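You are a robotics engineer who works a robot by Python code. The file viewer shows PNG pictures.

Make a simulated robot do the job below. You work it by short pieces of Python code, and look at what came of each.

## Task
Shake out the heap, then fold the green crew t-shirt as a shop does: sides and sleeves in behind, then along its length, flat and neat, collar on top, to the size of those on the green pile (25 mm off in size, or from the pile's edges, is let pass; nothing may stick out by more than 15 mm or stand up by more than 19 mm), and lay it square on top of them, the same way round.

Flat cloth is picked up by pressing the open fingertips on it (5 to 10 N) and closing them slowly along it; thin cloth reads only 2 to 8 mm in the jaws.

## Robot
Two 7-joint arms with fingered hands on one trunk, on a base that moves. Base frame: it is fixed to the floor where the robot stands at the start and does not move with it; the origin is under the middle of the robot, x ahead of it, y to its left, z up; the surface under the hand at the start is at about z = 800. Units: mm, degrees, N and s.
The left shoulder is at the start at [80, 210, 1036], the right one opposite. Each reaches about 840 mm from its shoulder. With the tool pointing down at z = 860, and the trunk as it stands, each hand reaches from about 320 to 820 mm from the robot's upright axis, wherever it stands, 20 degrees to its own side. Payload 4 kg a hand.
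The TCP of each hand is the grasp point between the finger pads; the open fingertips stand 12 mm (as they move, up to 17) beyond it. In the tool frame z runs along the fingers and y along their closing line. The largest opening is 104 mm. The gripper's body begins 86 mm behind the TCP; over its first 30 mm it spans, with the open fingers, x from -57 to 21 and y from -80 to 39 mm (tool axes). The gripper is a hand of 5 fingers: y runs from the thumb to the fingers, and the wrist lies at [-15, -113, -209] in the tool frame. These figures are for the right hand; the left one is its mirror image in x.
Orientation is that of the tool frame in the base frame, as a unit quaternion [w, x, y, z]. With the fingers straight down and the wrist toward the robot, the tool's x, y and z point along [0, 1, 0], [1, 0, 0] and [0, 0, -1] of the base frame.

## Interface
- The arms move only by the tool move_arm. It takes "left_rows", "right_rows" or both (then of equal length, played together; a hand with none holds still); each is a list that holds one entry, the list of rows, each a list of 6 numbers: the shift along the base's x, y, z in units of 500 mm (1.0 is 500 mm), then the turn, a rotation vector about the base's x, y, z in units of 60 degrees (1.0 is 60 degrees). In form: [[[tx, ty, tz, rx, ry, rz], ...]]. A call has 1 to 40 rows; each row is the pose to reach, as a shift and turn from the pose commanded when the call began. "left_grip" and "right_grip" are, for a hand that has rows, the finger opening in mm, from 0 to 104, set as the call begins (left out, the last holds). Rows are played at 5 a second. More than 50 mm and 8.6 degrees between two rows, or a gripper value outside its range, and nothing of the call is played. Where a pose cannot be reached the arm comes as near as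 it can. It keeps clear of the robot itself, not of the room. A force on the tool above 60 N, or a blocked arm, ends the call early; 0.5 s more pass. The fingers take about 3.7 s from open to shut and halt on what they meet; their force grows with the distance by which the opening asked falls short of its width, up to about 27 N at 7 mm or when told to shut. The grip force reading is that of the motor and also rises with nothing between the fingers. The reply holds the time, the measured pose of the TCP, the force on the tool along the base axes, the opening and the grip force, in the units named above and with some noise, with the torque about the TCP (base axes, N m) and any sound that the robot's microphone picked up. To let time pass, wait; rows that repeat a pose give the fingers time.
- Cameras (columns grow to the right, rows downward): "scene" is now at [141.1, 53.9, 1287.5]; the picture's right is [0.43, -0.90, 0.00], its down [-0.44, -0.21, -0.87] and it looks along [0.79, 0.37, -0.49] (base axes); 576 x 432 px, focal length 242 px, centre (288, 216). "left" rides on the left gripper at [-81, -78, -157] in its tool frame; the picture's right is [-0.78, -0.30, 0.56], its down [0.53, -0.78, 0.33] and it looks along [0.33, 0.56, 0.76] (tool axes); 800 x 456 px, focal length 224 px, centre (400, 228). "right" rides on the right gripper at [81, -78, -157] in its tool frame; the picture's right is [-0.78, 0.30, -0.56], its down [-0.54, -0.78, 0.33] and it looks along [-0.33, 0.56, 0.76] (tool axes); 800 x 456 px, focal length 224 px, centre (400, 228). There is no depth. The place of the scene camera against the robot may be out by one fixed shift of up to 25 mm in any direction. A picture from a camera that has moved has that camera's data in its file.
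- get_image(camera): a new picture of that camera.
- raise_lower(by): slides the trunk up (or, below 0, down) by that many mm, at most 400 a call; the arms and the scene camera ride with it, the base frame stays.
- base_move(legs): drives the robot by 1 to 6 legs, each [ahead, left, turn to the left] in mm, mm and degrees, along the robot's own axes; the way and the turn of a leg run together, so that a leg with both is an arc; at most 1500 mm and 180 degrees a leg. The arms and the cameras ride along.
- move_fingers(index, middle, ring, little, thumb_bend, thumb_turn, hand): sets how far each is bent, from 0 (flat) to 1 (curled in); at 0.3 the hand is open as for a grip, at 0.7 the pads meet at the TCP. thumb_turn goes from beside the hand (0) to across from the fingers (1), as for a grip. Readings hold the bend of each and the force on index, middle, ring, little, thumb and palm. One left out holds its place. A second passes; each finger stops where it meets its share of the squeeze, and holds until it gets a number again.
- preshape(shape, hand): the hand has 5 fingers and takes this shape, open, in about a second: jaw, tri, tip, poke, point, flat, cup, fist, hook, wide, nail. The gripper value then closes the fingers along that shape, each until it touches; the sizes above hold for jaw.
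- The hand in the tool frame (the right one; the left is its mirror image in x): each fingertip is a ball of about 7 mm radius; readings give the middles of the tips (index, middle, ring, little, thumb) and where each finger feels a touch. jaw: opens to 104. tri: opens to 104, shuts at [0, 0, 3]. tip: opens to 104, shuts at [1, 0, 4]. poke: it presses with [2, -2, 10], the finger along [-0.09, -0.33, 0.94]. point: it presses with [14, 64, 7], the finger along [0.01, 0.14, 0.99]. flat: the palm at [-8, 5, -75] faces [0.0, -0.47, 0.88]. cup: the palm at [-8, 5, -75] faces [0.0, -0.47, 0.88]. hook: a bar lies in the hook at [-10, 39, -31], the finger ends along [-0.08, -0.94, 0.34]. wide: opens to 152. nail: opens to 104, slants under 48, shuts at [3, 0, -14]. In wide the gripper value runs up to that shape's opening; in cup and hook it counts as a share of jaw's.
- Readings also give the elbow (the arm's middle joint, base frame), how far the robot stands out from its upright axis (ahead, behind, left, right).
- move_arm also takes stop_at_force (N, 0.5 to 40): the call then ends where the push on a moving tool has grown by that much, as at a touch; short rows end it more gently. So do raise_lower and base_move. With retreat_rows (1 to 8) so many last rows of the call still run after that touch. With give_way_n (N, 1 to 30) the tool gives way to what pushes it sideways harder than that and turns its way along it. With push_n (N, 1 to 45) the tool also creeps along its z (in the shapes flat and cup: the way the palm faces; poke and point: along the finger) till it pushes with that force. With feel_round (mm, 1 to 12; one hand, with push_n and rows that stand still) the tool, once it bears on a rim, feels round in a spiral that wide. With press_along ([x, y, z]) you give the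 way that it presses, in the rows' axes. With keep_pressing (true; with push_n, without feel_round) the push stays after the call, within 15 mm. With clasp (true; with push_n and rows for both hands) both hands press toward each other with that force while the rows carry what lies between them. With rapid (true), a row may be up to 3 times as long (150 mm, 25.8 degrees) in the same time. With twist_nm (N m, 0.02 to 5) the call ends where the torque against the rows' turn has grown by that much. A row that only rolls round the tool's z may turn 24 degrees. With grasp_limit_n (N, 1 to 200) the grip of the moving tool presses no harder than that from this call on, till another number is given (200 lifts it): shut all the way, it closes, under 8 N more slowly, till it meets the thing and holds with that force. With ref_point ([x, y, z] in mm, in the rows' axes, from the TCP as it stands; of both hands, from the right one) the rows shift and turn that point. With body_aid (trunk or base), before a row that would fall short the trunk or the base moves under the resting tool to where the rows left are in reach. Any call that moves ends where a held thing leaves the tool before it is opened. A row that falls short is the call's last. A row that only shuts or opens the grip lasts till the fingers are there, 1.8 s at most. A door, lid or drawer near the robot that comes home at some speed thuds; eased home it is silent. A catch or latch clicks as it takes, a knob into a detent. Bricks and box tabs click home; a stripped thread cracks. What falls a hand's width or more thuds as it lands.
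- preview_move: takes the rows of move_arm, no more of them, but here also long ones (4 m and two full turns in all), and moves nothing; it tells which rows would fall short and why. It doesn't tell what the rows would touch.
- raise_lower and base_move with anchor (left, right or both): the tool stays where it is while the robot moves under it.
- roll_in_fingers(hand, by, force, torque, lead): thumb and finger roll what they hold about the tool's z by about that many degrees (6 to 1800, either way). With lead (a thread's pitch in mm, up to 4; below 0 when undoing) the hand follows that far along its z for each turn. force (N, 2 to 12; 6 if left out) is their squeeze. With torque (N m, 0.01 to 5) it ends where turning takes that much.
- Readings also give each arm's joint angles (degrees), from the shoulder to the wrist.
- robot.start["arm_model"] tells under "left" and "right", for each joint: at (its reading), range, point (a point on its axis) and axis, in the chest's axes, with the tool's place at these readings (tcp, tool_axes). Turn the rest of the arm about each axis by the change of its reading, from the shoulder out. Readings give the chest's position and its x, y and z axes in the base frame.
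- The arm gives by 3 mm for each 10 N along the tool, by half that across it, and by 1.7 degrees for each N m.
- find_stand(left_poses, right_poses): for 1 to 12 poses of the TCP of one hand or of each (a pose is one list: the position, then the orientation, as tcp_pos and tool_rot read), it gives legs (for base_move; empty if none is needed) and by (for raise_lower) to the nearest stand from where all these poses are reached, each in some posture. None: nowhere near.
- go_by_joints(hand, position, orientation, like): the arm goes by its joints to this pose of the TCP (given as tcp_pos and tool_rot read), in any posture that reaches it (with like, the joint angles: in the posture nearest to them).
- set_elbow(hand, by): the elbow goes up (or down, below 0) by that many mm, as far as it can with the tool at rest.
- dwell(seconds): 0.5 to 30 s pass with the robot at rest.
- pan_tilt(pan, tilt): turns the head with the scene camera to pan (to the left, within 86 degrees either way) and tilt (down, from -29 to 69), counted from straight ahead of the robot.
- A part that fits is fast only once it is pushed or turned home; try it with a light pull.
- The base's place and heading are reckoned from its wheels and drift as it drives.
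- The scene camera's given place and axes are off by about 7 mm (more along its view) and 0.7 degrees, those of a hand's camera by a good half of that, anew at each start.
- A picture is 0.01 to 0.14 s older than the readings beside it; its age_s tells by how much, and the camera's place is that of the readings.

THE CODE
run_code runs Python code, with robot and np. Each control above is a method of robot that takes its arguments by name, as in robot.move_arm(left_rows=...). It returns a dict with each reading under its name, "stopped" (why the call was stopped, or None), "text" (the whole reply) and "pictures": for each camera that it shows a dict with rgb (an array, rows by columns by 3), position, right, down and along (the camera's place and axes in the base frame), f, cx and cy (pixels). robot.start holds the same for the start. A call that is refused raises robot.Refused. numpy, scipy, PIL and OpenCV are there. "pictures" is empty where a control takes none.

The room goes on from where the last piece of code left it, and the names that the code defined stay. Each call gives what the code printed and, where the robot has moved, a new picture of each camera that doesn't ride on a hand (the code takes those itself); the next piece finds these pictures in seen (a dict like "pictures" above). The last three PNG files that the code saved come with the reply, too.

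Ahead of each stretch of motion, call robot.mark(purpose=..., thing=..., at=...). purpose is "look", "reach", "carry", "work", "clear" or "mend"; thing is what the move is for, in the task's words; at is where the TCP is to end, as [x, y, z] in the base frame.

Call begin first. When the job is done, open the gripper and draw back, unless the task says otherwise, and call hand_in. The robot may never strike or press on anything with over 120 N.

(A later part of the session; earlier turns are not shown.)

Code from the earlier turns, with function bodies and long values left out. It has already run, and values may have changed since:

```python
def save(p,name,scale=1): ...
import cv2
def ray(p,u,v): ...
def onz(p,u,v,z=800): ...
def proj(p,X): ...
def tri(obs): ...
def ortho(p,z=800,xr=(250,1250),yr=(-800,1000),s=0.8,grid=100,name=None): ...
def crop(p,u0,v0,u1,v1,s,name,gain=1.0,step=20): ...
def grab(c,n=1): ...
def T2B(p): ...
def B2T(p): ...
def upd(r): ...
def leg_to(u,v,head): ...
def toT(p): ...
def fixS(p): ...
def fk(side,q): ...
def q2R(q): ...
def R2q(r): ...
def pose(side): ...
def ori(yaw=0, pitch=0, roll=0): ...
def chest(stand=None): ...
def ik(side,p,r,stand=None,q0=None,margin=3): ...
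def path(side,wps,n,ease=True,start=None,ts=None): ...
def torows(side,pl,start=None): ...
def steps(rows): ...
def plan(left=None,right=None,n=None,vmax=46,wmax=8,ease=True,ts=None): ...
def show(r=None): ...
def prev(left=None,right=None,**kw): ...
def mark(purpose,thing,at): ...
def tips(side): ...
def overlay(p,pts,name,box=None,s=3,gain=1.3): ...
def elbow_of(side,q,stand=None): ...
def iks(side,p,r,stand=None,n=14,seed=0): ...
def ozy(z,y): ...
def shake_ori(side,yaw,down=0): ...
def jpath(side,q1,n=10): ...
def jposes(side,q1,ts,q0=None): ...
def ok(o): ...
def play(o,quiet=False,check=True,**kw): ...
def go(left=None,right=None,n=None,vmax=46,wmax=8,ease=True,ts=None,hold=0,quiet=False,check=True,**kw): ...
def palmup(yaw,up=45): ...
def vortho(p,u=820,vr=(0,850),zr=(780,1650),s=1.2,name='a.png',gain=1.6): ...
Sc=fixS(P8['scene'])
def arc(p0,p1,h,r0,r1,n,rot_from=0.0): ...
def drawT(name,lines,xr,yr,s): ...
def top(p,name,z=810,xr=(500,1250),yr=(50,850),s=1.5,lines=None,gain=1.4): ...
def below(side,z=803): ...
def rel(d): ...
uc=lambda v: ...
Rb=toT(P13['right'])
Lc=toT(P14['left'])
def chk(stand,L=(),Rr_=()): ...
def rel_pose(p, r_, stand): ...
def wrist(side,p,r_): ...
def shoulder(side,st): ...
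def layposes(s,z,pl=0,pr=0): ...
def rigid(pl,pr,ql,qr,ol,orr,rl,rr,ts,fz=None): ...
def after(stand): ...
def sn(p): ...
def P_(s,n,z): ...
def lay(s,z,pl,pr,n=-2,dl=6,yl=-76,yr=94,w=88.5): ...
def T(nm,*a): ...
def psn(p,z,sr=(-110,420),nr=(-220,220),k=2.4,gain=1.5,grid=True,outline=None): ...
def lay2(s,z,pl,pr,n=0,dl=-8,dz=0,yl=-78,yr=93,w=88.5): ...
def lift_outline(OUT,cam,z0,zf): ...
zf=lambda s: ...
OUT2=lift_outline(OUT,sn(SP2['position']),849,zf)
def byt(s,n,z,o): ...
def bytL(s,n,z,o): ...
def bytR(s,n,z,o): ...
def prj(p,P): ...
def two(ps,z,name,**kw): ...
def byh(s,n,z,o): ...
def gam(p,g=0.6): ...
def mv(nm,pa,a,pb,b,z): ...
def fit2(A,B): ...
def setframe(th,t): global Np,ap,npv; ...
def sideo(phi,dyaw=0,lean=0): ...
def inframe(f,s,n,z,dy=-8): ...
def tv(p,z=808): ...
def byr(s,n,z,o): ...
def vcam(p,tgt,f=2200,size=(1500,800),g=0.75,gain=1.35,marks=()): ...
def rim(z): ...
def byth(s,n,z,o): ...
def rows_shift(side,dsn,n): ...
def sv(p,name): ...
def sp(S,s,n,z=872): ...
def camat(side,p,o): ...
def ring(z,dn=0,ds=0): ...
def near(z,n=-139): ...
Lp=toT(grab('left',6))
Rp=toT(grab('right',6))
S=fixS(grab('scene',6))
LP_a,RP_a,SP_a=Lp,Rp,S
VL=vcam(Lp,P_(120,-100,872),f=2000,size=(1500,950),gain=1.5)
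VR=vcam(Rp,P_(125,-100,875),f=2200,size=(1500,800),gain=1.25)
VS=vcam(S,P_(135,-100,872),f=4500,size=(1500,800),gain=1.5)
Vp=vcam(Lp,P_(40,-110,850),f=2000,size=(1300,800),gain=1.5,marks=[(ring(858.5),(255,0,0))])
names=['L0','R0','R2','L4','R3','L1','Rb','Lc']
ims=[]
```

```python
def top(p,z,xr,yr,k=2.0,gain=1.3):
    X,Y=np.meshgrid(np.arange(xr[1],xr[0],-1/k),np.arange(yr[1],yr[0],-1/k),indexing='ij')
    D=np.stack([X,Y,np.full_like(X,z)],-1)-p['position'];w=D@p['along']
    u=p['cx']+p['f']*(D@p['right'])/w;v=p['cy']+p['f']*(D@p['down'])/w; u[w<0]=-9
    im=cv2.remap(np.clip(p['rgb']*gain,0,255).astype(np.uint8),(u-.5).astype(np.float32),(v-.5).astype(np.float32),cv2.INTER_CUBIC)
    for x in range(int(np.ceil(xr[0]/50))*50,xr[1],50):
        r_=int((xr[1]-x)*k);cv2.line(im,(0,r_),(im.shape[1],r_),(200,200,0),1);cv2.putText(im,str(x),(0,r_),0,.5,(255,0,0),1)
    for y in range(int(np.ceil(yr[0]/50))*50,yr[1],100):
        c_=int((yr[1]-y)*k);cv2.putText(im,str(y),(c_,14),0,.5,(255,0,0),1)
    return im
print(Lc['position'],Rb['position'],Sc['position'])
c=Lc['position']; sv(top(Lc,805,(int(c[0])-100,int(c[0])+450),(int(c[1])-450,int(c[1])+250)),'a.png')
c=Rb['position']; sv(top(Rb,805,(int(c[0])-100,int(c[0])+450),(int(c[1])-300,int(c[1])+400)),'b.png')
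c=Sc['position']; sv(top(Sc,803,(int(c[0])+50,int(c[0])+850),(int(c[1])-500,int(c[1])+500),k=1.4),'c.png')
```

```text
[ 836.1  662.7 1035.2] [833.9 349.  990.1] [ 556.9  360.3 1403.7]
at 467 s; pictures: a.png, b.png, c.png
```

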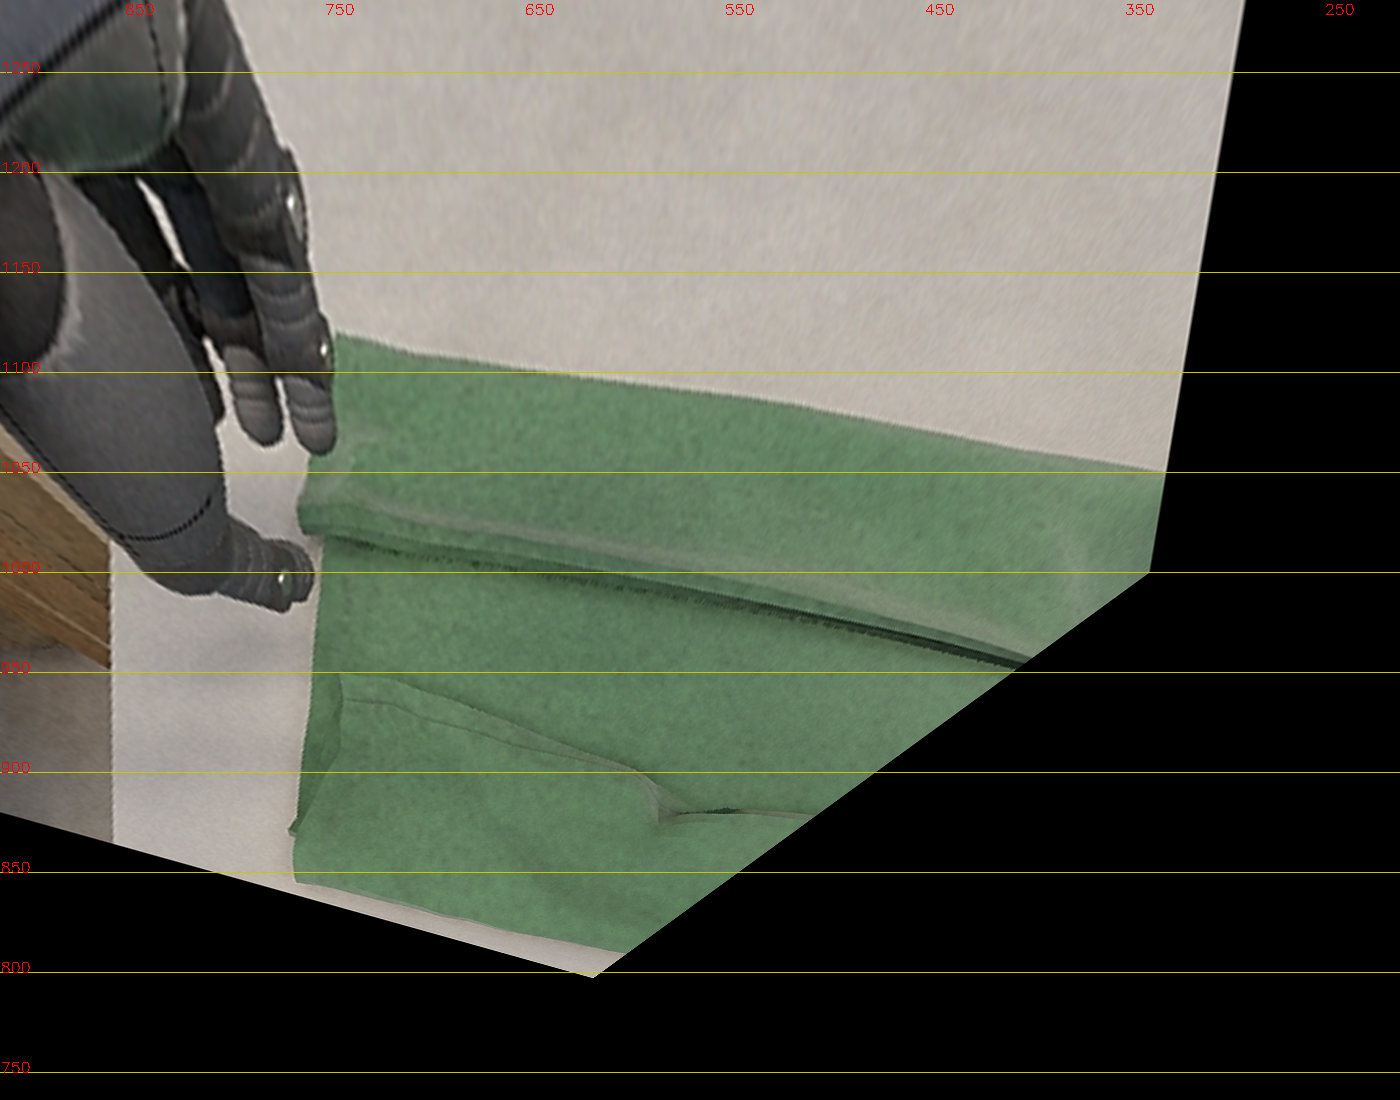

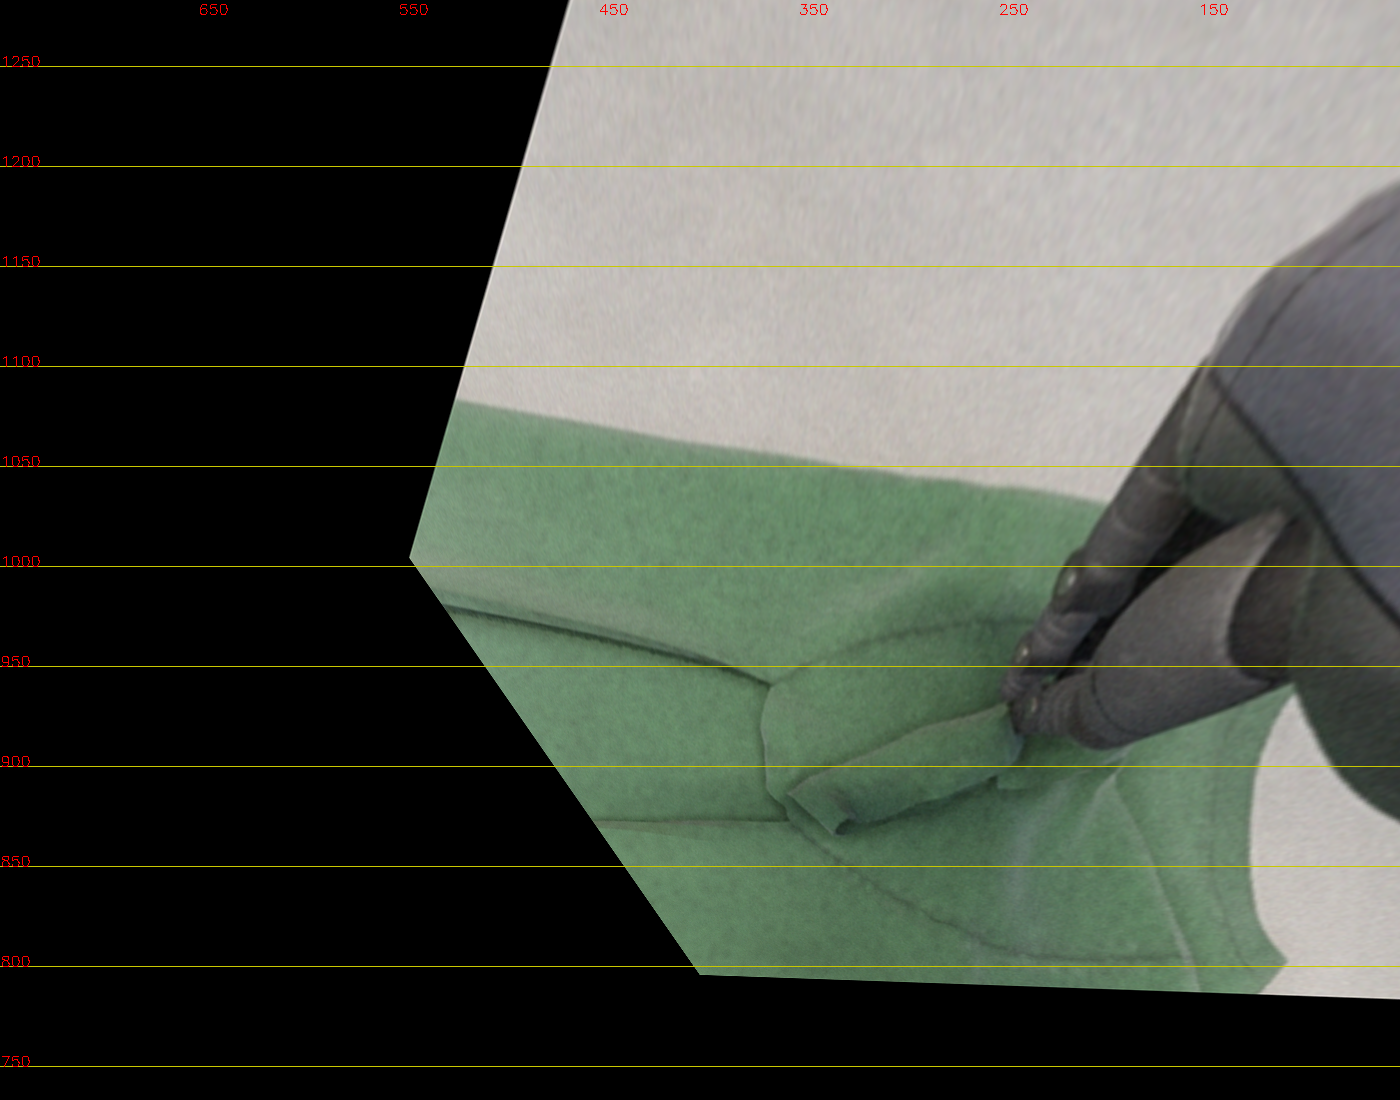

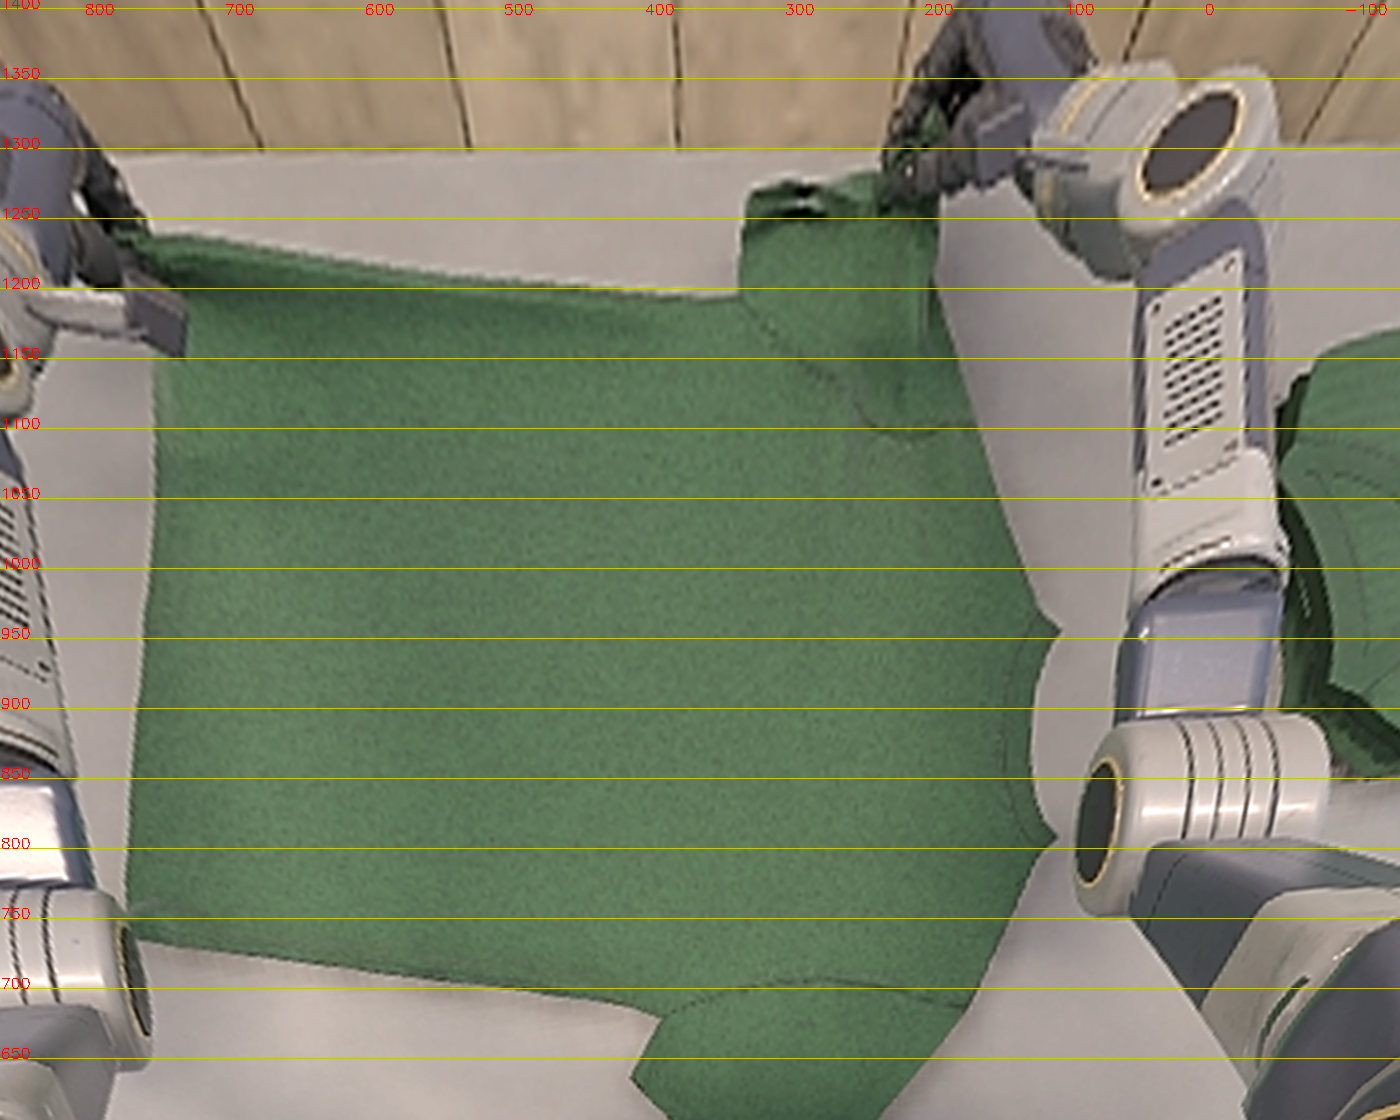

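```python
oRh=ori(28,14,-10)
wL=[(P_(120,-12,1012),ori(-45,28,1)),(P_(149,22,1028),ori(-55,30,0))]
wR=[(P_(190,-165,940),ori(45,20,-5)),(P_(100,-112,925),oRh)]
o=plan(left=wL,right=wR,n=11);print(ok(o))
mark('mend','green crew t-shirt: reach the rumpled hem flap',P_(100,-112,925))
r=play(o,right_grip=24)
print([np.round(sn(t),1) for t in tips('right')])
S=fixS(grab('scene',3)); Lp=toT(grab('left',4)); Rp=toT(grab('right',4))
VL=vcam(Lp,P_(140,-90,875),f=1300,size=(1500,950),gain=1.5); sv(VL,'a.png')
VR=vcam(Rp,P_(125,-95,880),f=1100,size=(1500,900),gain=1.25); sv(VR,'b.png')
print(sn(Lp['position']),sn(Rp['position']))
```

```text
(True, 'every row is in reach')
t 470.1 stopped None
left [1043.7 -186.5 1027.6] z [0.29, -0.41, -0.87] y [0.5, -0.71, 0.5] F [ 2.   0.4 -1.2] open 0.0 grip 27.2 ff [0.0, 0.1, 0.0, 0.0, 0.0, 0.2] q [18.0, 54.0, -52.0, 65.0, 96.0, -61.0, -60.0]
right [ 901.9 -173.5  924.5] z [0.29, -0.03, -0.96] y [0.84, 0.49, 0.24] F [ 0.1 -0.5  0.8] open 25.5 grip 0.0 ff [0.0, 0.0, 0.1, 0.1, 0.0, 0.0] q [10.0, 29.0, -77.0, 102.0, -21.0, -92.0, 58.0]
chest [ 506.1 -375.5 1261.4]
["left joints allow a turn about the tool's z of: [70.0, -220.0]", "right joints allow a turn about the tool's z of: [90.0, -170.0]"]
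[array([ 89.3, -94.4, 924.2]), array([104.9, -90.1, 926.6]), array([119.9, -86.8, 934.1]), array([135. , -85.4, 947.6]), array([ 105.5, -129.9,  917.7])]
[  40.8 -105.2 1123.9] [  25.7 -246.4 1043.3]
at 470 s; pictures: scene, a.png, b.png
```

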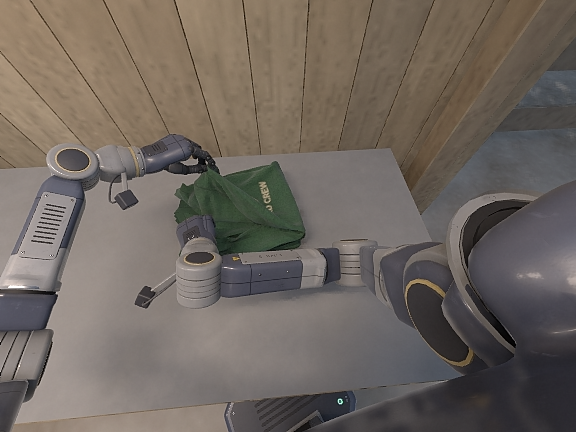

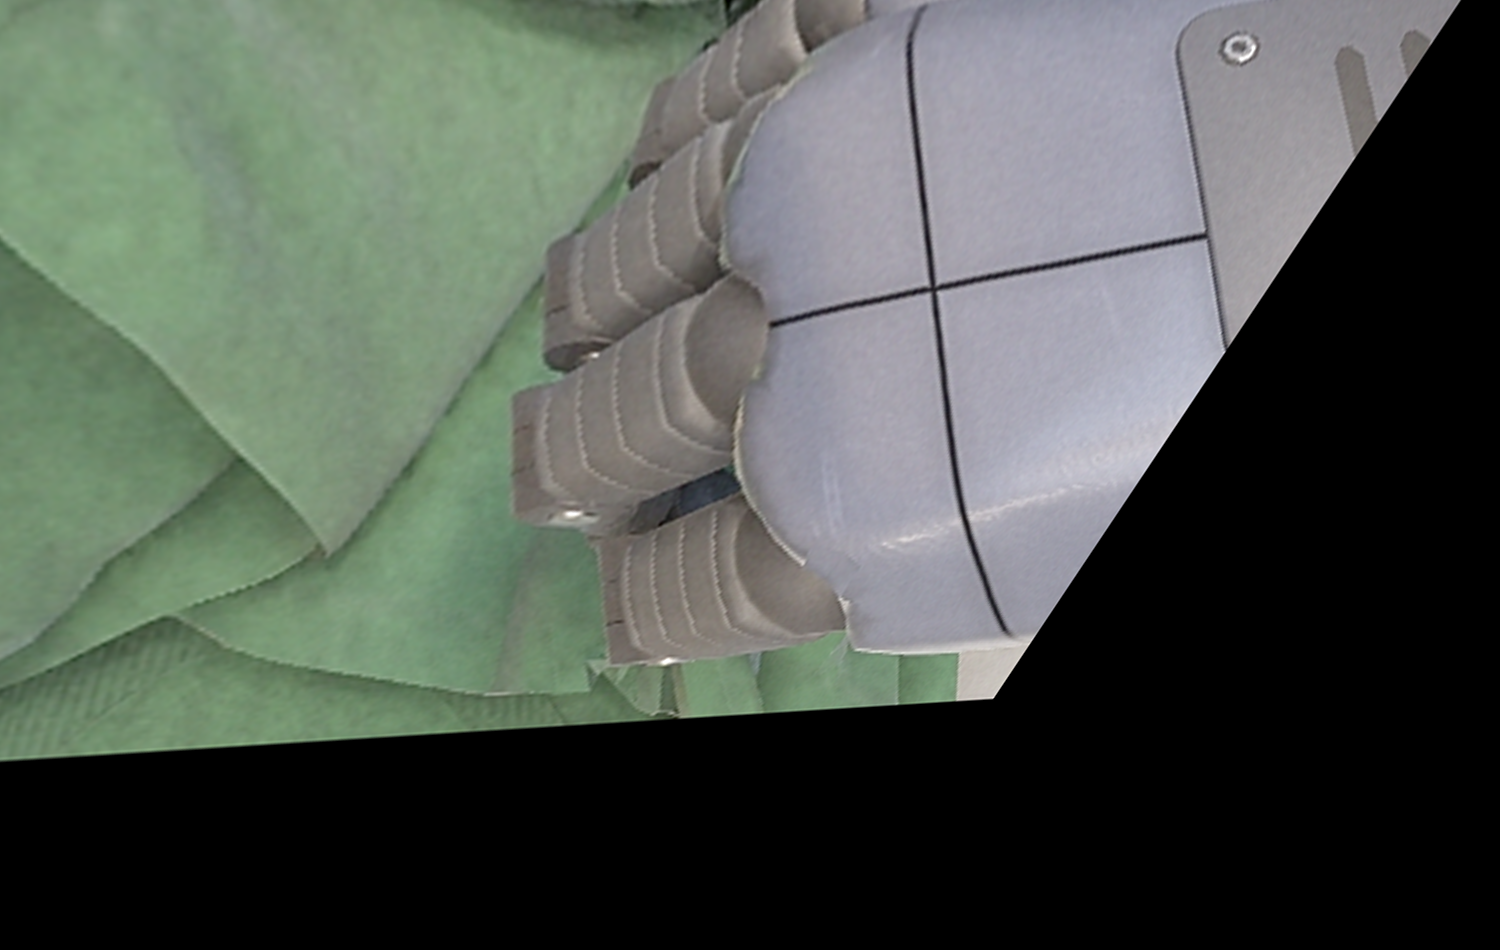

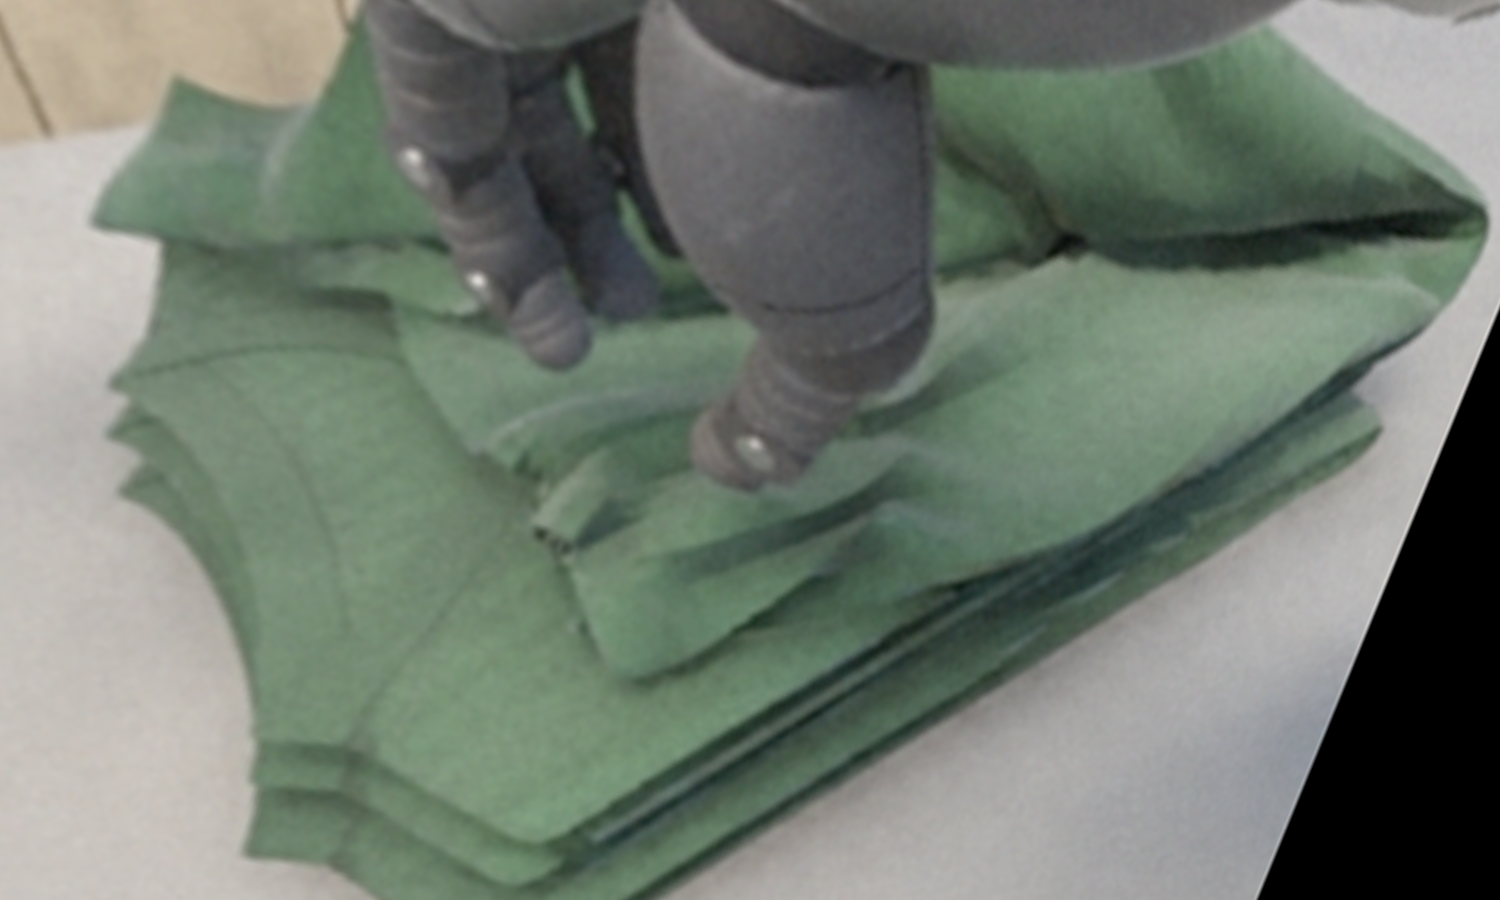

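```python
VRa=vcam(RP_a,P_(125,-100,875),f=2200,size=(1500,800),gain=1.25); VLa=vcam(LP_a,P_(120,-100,872),f=2000,size=(1500,950),gain=1.5)
T('tube end',(VR,548,535),(VRa,548,278))
T('tube end 3',(VR,548,535),(VRa,548,278),(VLa,487,550))
T('outer corner',(VR,630,680),(VRa,410,385))
T('band top',(VR,612,452),(VRa,690,255))
T('pleat start',(VR,650,560),(VRa,535,350))
T('outer notch',(VR,885,505),(VRa,665,495))
tp=tips('right')
def circ(p,r=7): return [p+r*np.array([np.cos(a),np.sin(a),0]) for a in np.linspace(0,6.29,20)]
VZ=vcam(Rp,P_(100,-95,880),f=2200,size=(1500,900),gain=1.3,marks=[(circ(tp[0]),(255,0,0)),(circ(tp[4]),(255,0,0))]); sv(VZ,'a.png')
sv(psn(Rp,878,outline=OUT2,sr=(0,370),nr=(-180,30),k=4,gain=1.5),'b.png')
```

```text
tube end [ 76.4 -94.5 877.4] [2.3 2.3]
tube end 3 [ 80.3 -95.9 880.1] [4.4 3.7 5.6]
outer corner [  76.4 -126.4  868.7] [0.4 0.4]
band top [ 97.1 -83.6 883.7] [0.9 0.9]
pleat start [  91.  -110.9  876.4] [2. 2.]
outer notch [ 137.5 -128.3  880.5] [2.5 2.5]
at 470 s; pictures: a.png, b.png
```

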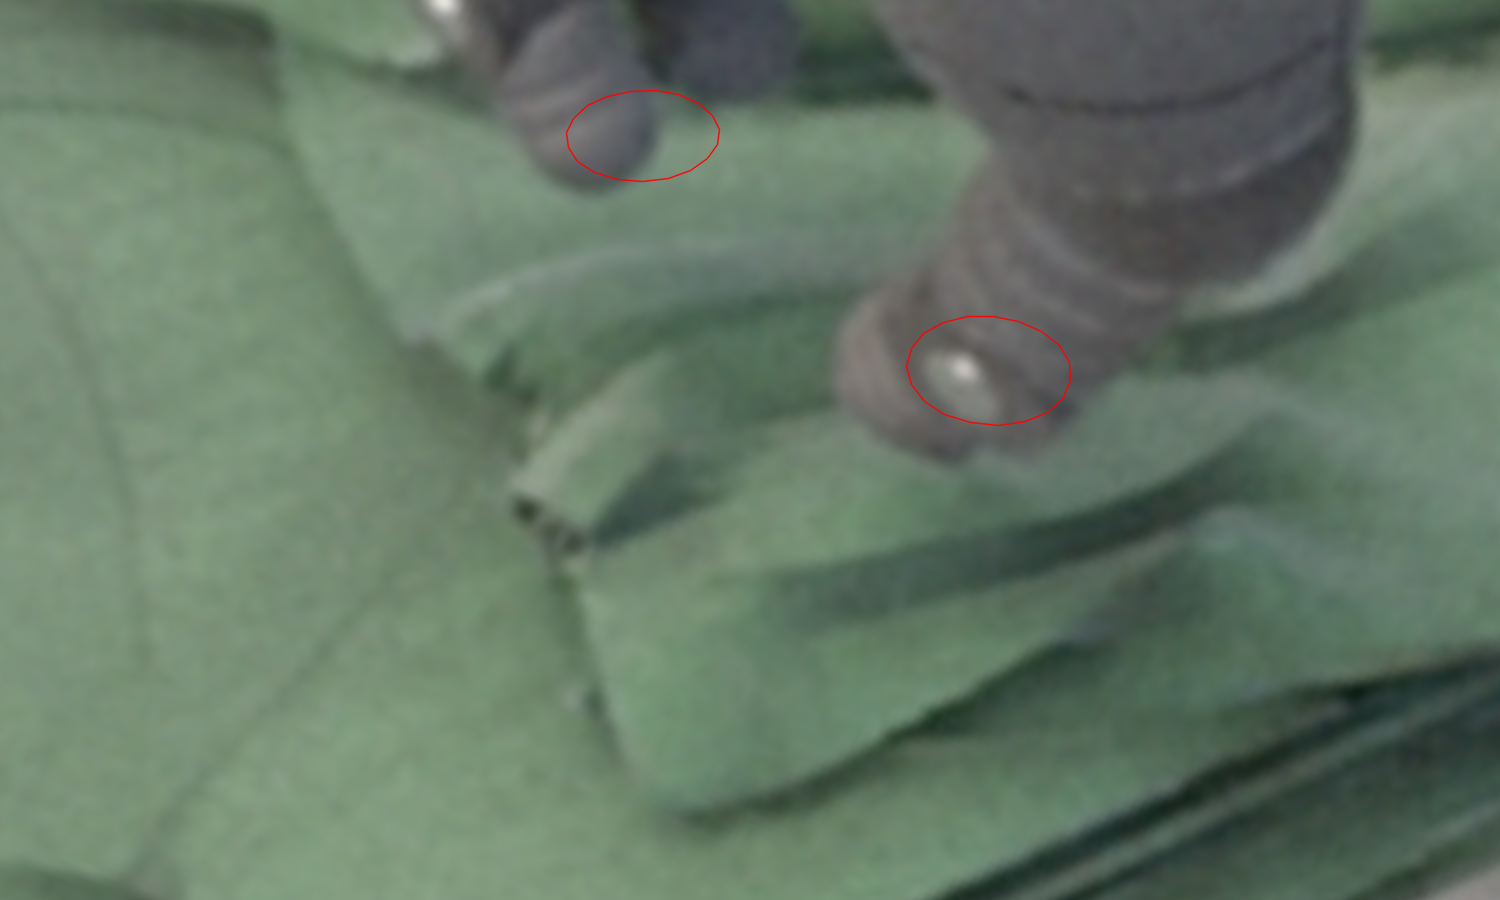

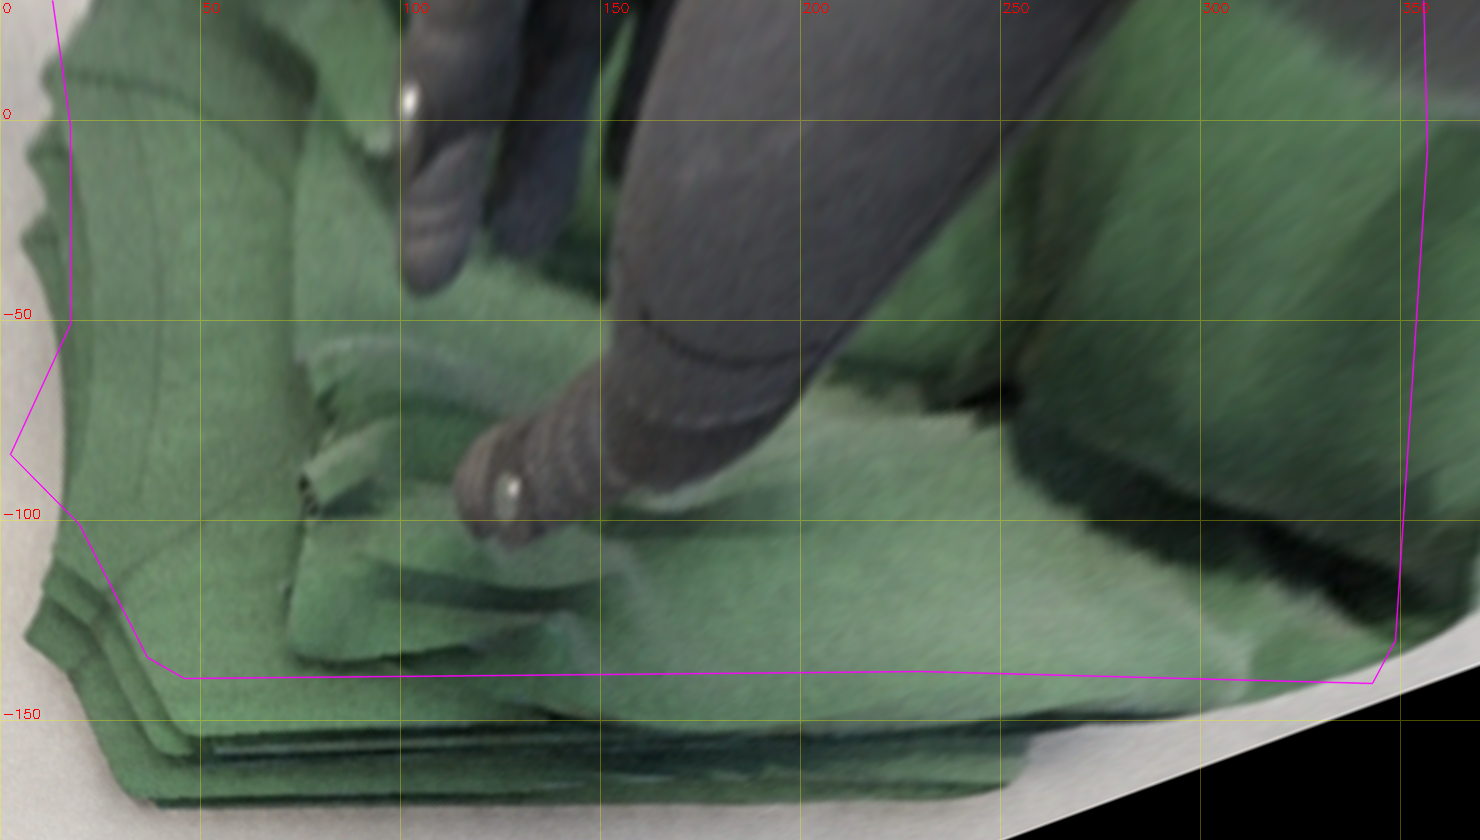

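```python
oRh2=ori(26,8,-8)
o=plan(right=[(P_(95,-96,905),oRh2),(P_(93,-92,886),oRh2)],n=5);print(ok(o))
mark('mend','green crew t-shirt: pinch the hem flap corner',P_(93,-92,886))
r=play(o)
print([np.round(sn(t),1) for t in tips('right')])
Rp=toT(grab('right',3)); Lp=toT(grab('left',3))
sv(vcam(Rp,P_(100,-95,880),f=1500,size=(1400,800),gain=1.3),'a.png')
sv(vcam(Lp,P_(100,-85,880),f=1800,size=(1400,800),gain=1.5),'b.png')
```

```text
(True, 'every row is in reach')
t 471.7 stopped None
left [1043.7 -186.5 1027.5] z [0.29, -0.41, -0.87] y [0.5, -0.71, 0.5] F [ 2.   0.5 -1.2] open 0.0 grip 26.8 ff [0.0, 0.1, 0.0, 0.0, 0.1, 0.0] q [18.0, 54.0, -52.0, 65.0, 96.0, -61.0, -60.0]
right [ 919.7 -162.   886.3] z [0.19, -0.07, -0.98] y [0.88, 0.45, 0.14] F [-0.3  1.3  1.8] open 25.5 grip 0.1 ff [0.0, 0.1, 0.0, 0.0, 0.0, 0.0] q [6.0, 30.0, -70.0, 93.0, -14.0, -88.0, 60.0]
chest [ 506.3 -375.5 1261.4]
["right joints allow a turn about the tool's z of: [90.0, -110.0]"]
[array([ 83.7, -73.9, 884. ]), array([ 99.4, -70.1, 886. ]), array([114.7, -66.9, 893.1]), array([129.8, -64.7, 906.4]), array([  98.1, -110.7,  881.5])]
at 472 s; pictures: scene, a.png, b.png
```

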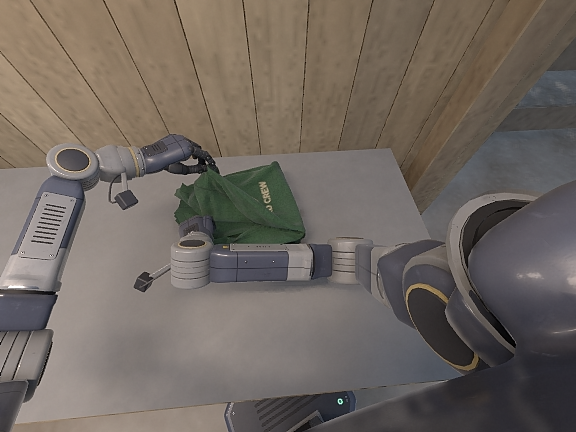

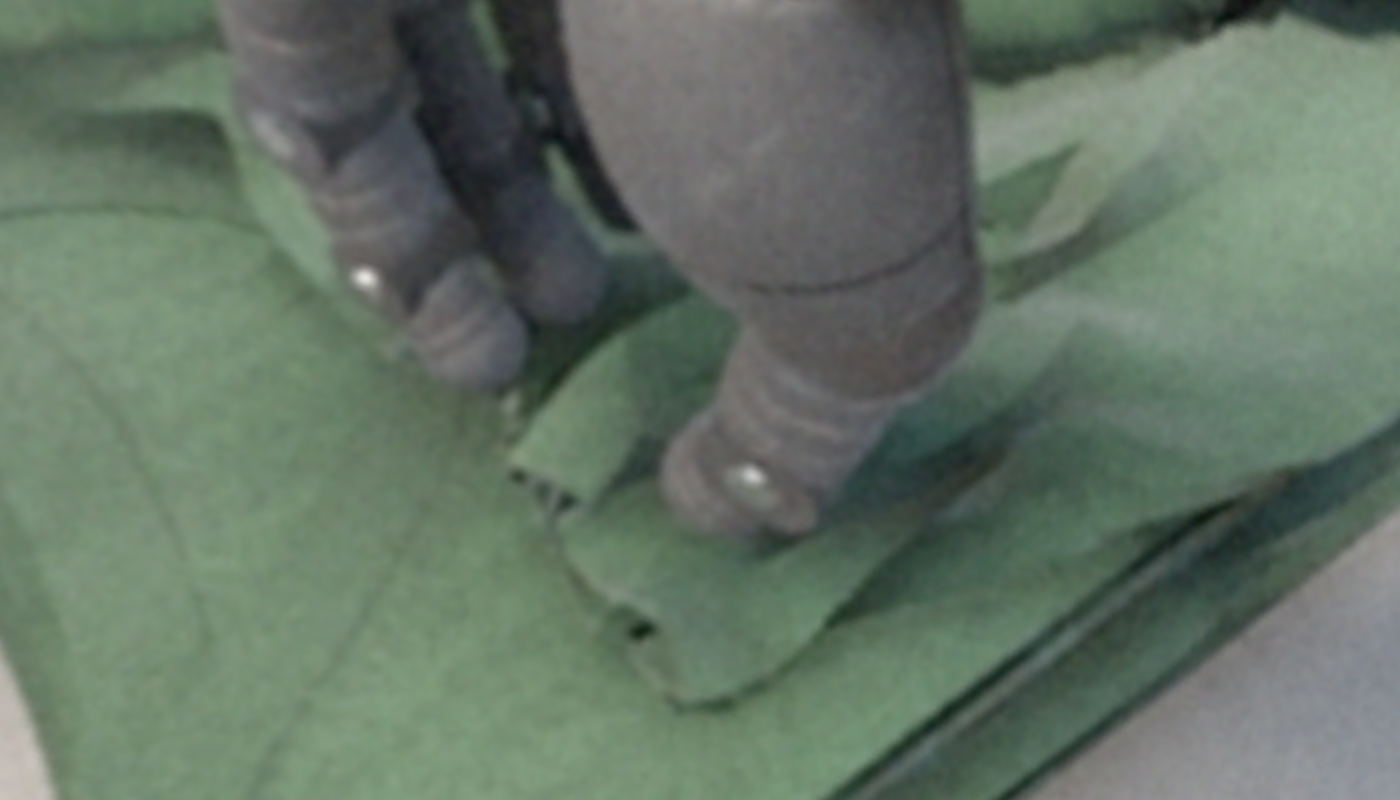

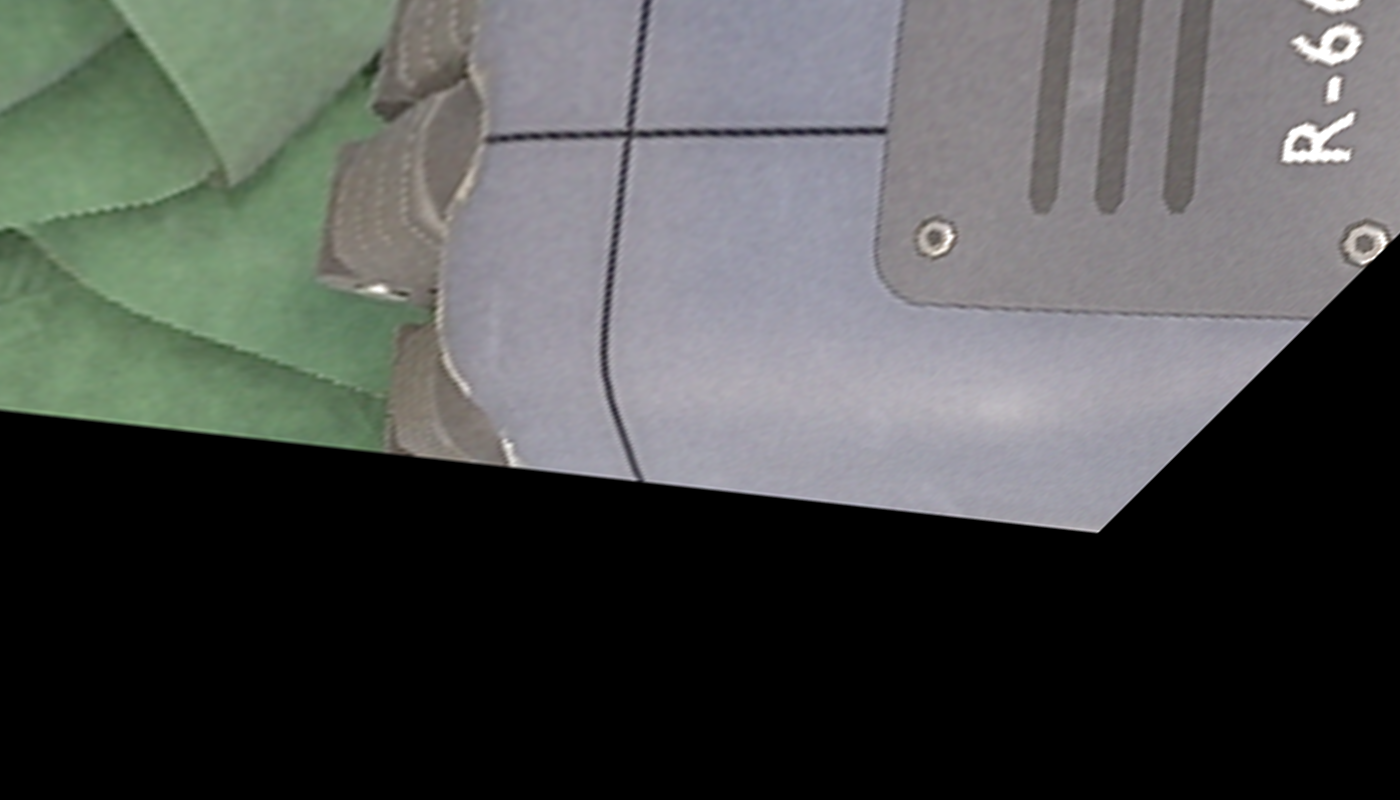

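```python
r=play({'right_rows':[torows('right',[(P_(94,-92,884),oRh2)]*5)]},right_grip=0,check=False)
print([np.round(sn(t),1) for t in tips('right')])
mark('mend','green crew t-shirt: draw the pleats out of the hem flap',P_(112,-118,935))
r=go(right=[(P_(98,-98,905),ori(27,12,-8)),(P_(112,-118,935),ori(30,22,-6))],n=7)
Rp=toT(grab('right',3)); S=fixS(grab('scene',3))
sv(vcam(Rp,P_(125,-110,890),f=1000,size=(1500,900),gain=1.3),'a.png')
```

```text
t 473.3 stopped None
left [1043.7 -186.4 1027.5] z [0.29, -0.41, -0.87] y [0.5, -0.71, 0.5] F [ 1.9  0.4 -1.3] open 0.0 grip 26.5 ff [0.0, 0.0, 0.0, 0.1, 0.0, 0.0] q [18.0, 54.0, -52.0, 65.0, 96.0, -61.0, -60.0]
right [ 919.4 -163.2  883.8] z [0.19, -0.07, -0.98] y [0.88, 0.45, 0.14] F [-0.2  1.1  1.6] open 0.0 grip 18.1 ff [0.0, 0.0, 0.0, 0.1, 0.0, 0.0] q [7.0, 30.0, -71.0, 92.0, -15.0, -88.0, 60.0]
chest [ 506.2 -375.5 1261.4]
["right joints allow a turn about the tool's z of: [90.0, -110.0]"]
[array([ 87.6, -87.7, 878.2]), array([105.1, -86.5, 879.9]), array([120.4, -86.9, 886.8]), array([133.9, -83.8, 902.2]), array([  97.3, -102.6,  877.7])]
t 475.6 stopped None
left [1043.8 -186.4 1027.4] z [0.29, -0.41, -0.87] y [0.5, -0.71, 0.5] F [ 1.9  0.4 -1. ] open 0.0 grip 26.9 ff [0.0, 0.0, 0.1, 0.1, 0.1, 0.0] q [18.0, 54.0, -52.0, 65.0, 96.0, -61.0, -60.0]
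right [ 899.3 -186.3  935.5] z [0.37, 0.1, -0.92] y [0.79, 0.49, 0.38] F [-0.3 -0.   0.5] open 0.0 grip 26.8 ff [0.0, 0.0, 0.0, 0.0, 0.0, 0.0] q [27.0, 20.0, -90.0, 109.0, -34.0, -82.0, 57.0]
chest [ 506.1 -375.6 1260.9]
["right joints allow a turn about the tool's z of: [170.0, -270.0]"]
at 476 s; pictures: scene, a.png
```

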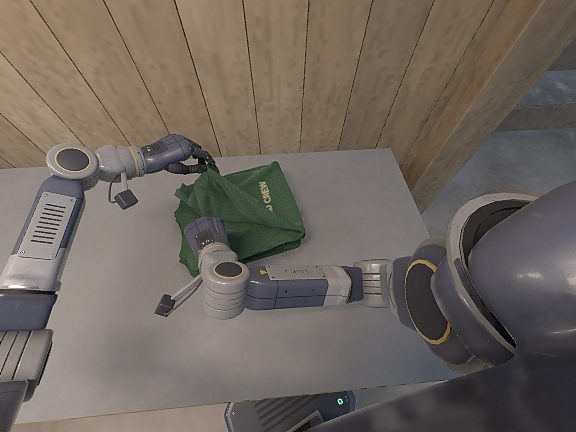

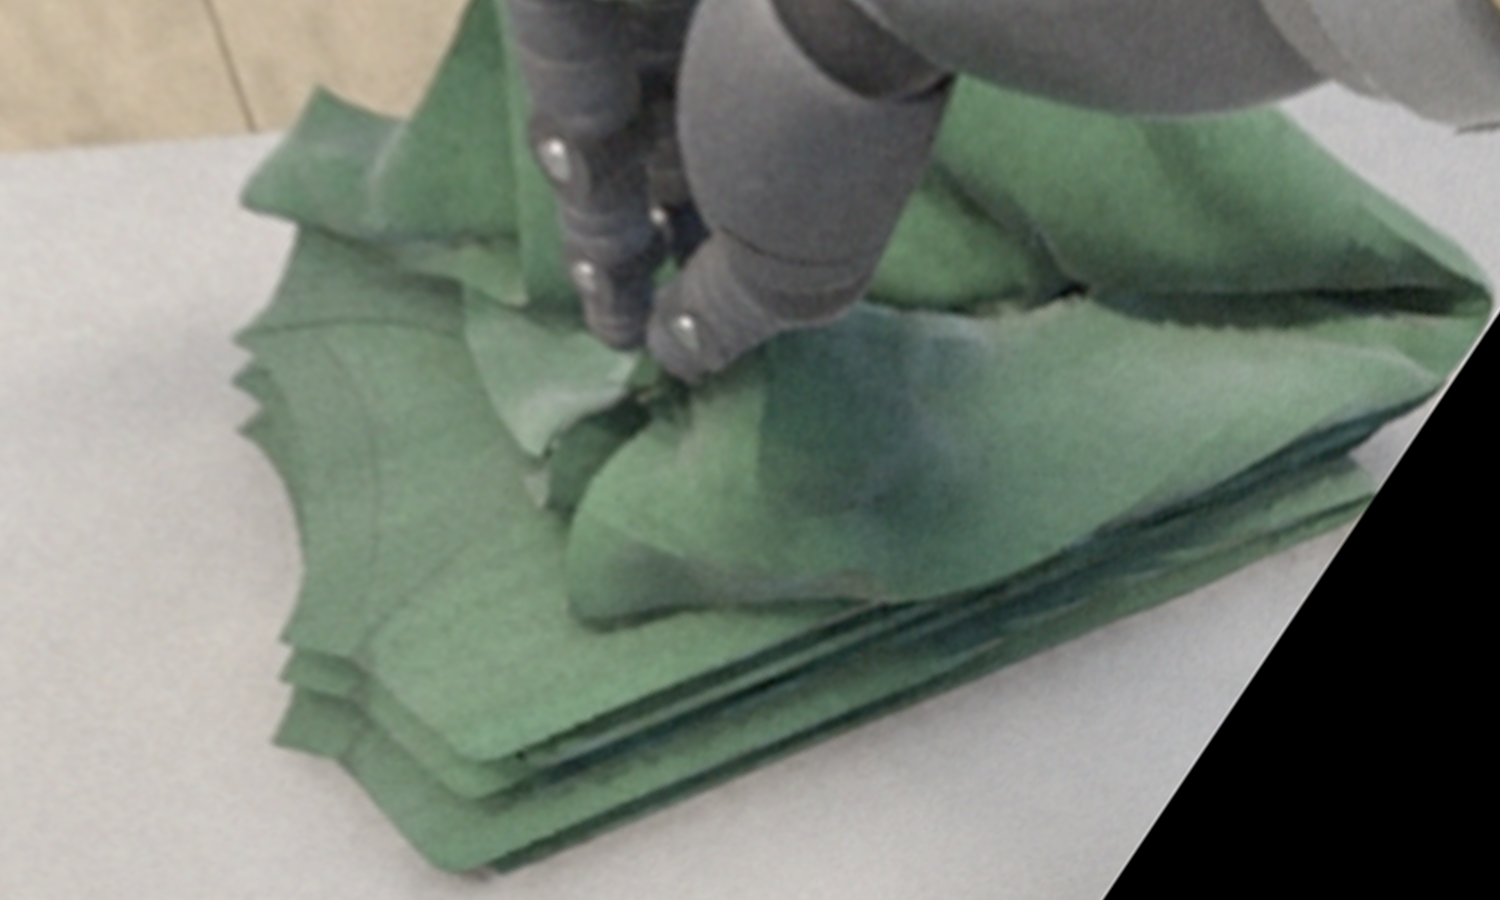

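```python
Rp=toT(grab('right',8)); Lp=toT(grab('left',3)); S=fixS(grab('scene',6))
sv(vcam(Rp,P_(100,-105,900),f=2300,size=(1400,1000),gain=1.6,g=0.7),'a.png')
sv(np.clip(255*(Lp['rgb']/255.)**0.75*1.3,0,255).astype(np.uint8),'b.png')
sv(vcam(S,P_(150,-80,880),f=2600,size=(1400,900),gain=1.5),'c.png')
```

```text
at 476 s; pictures: a.png, b.png, c.png
```

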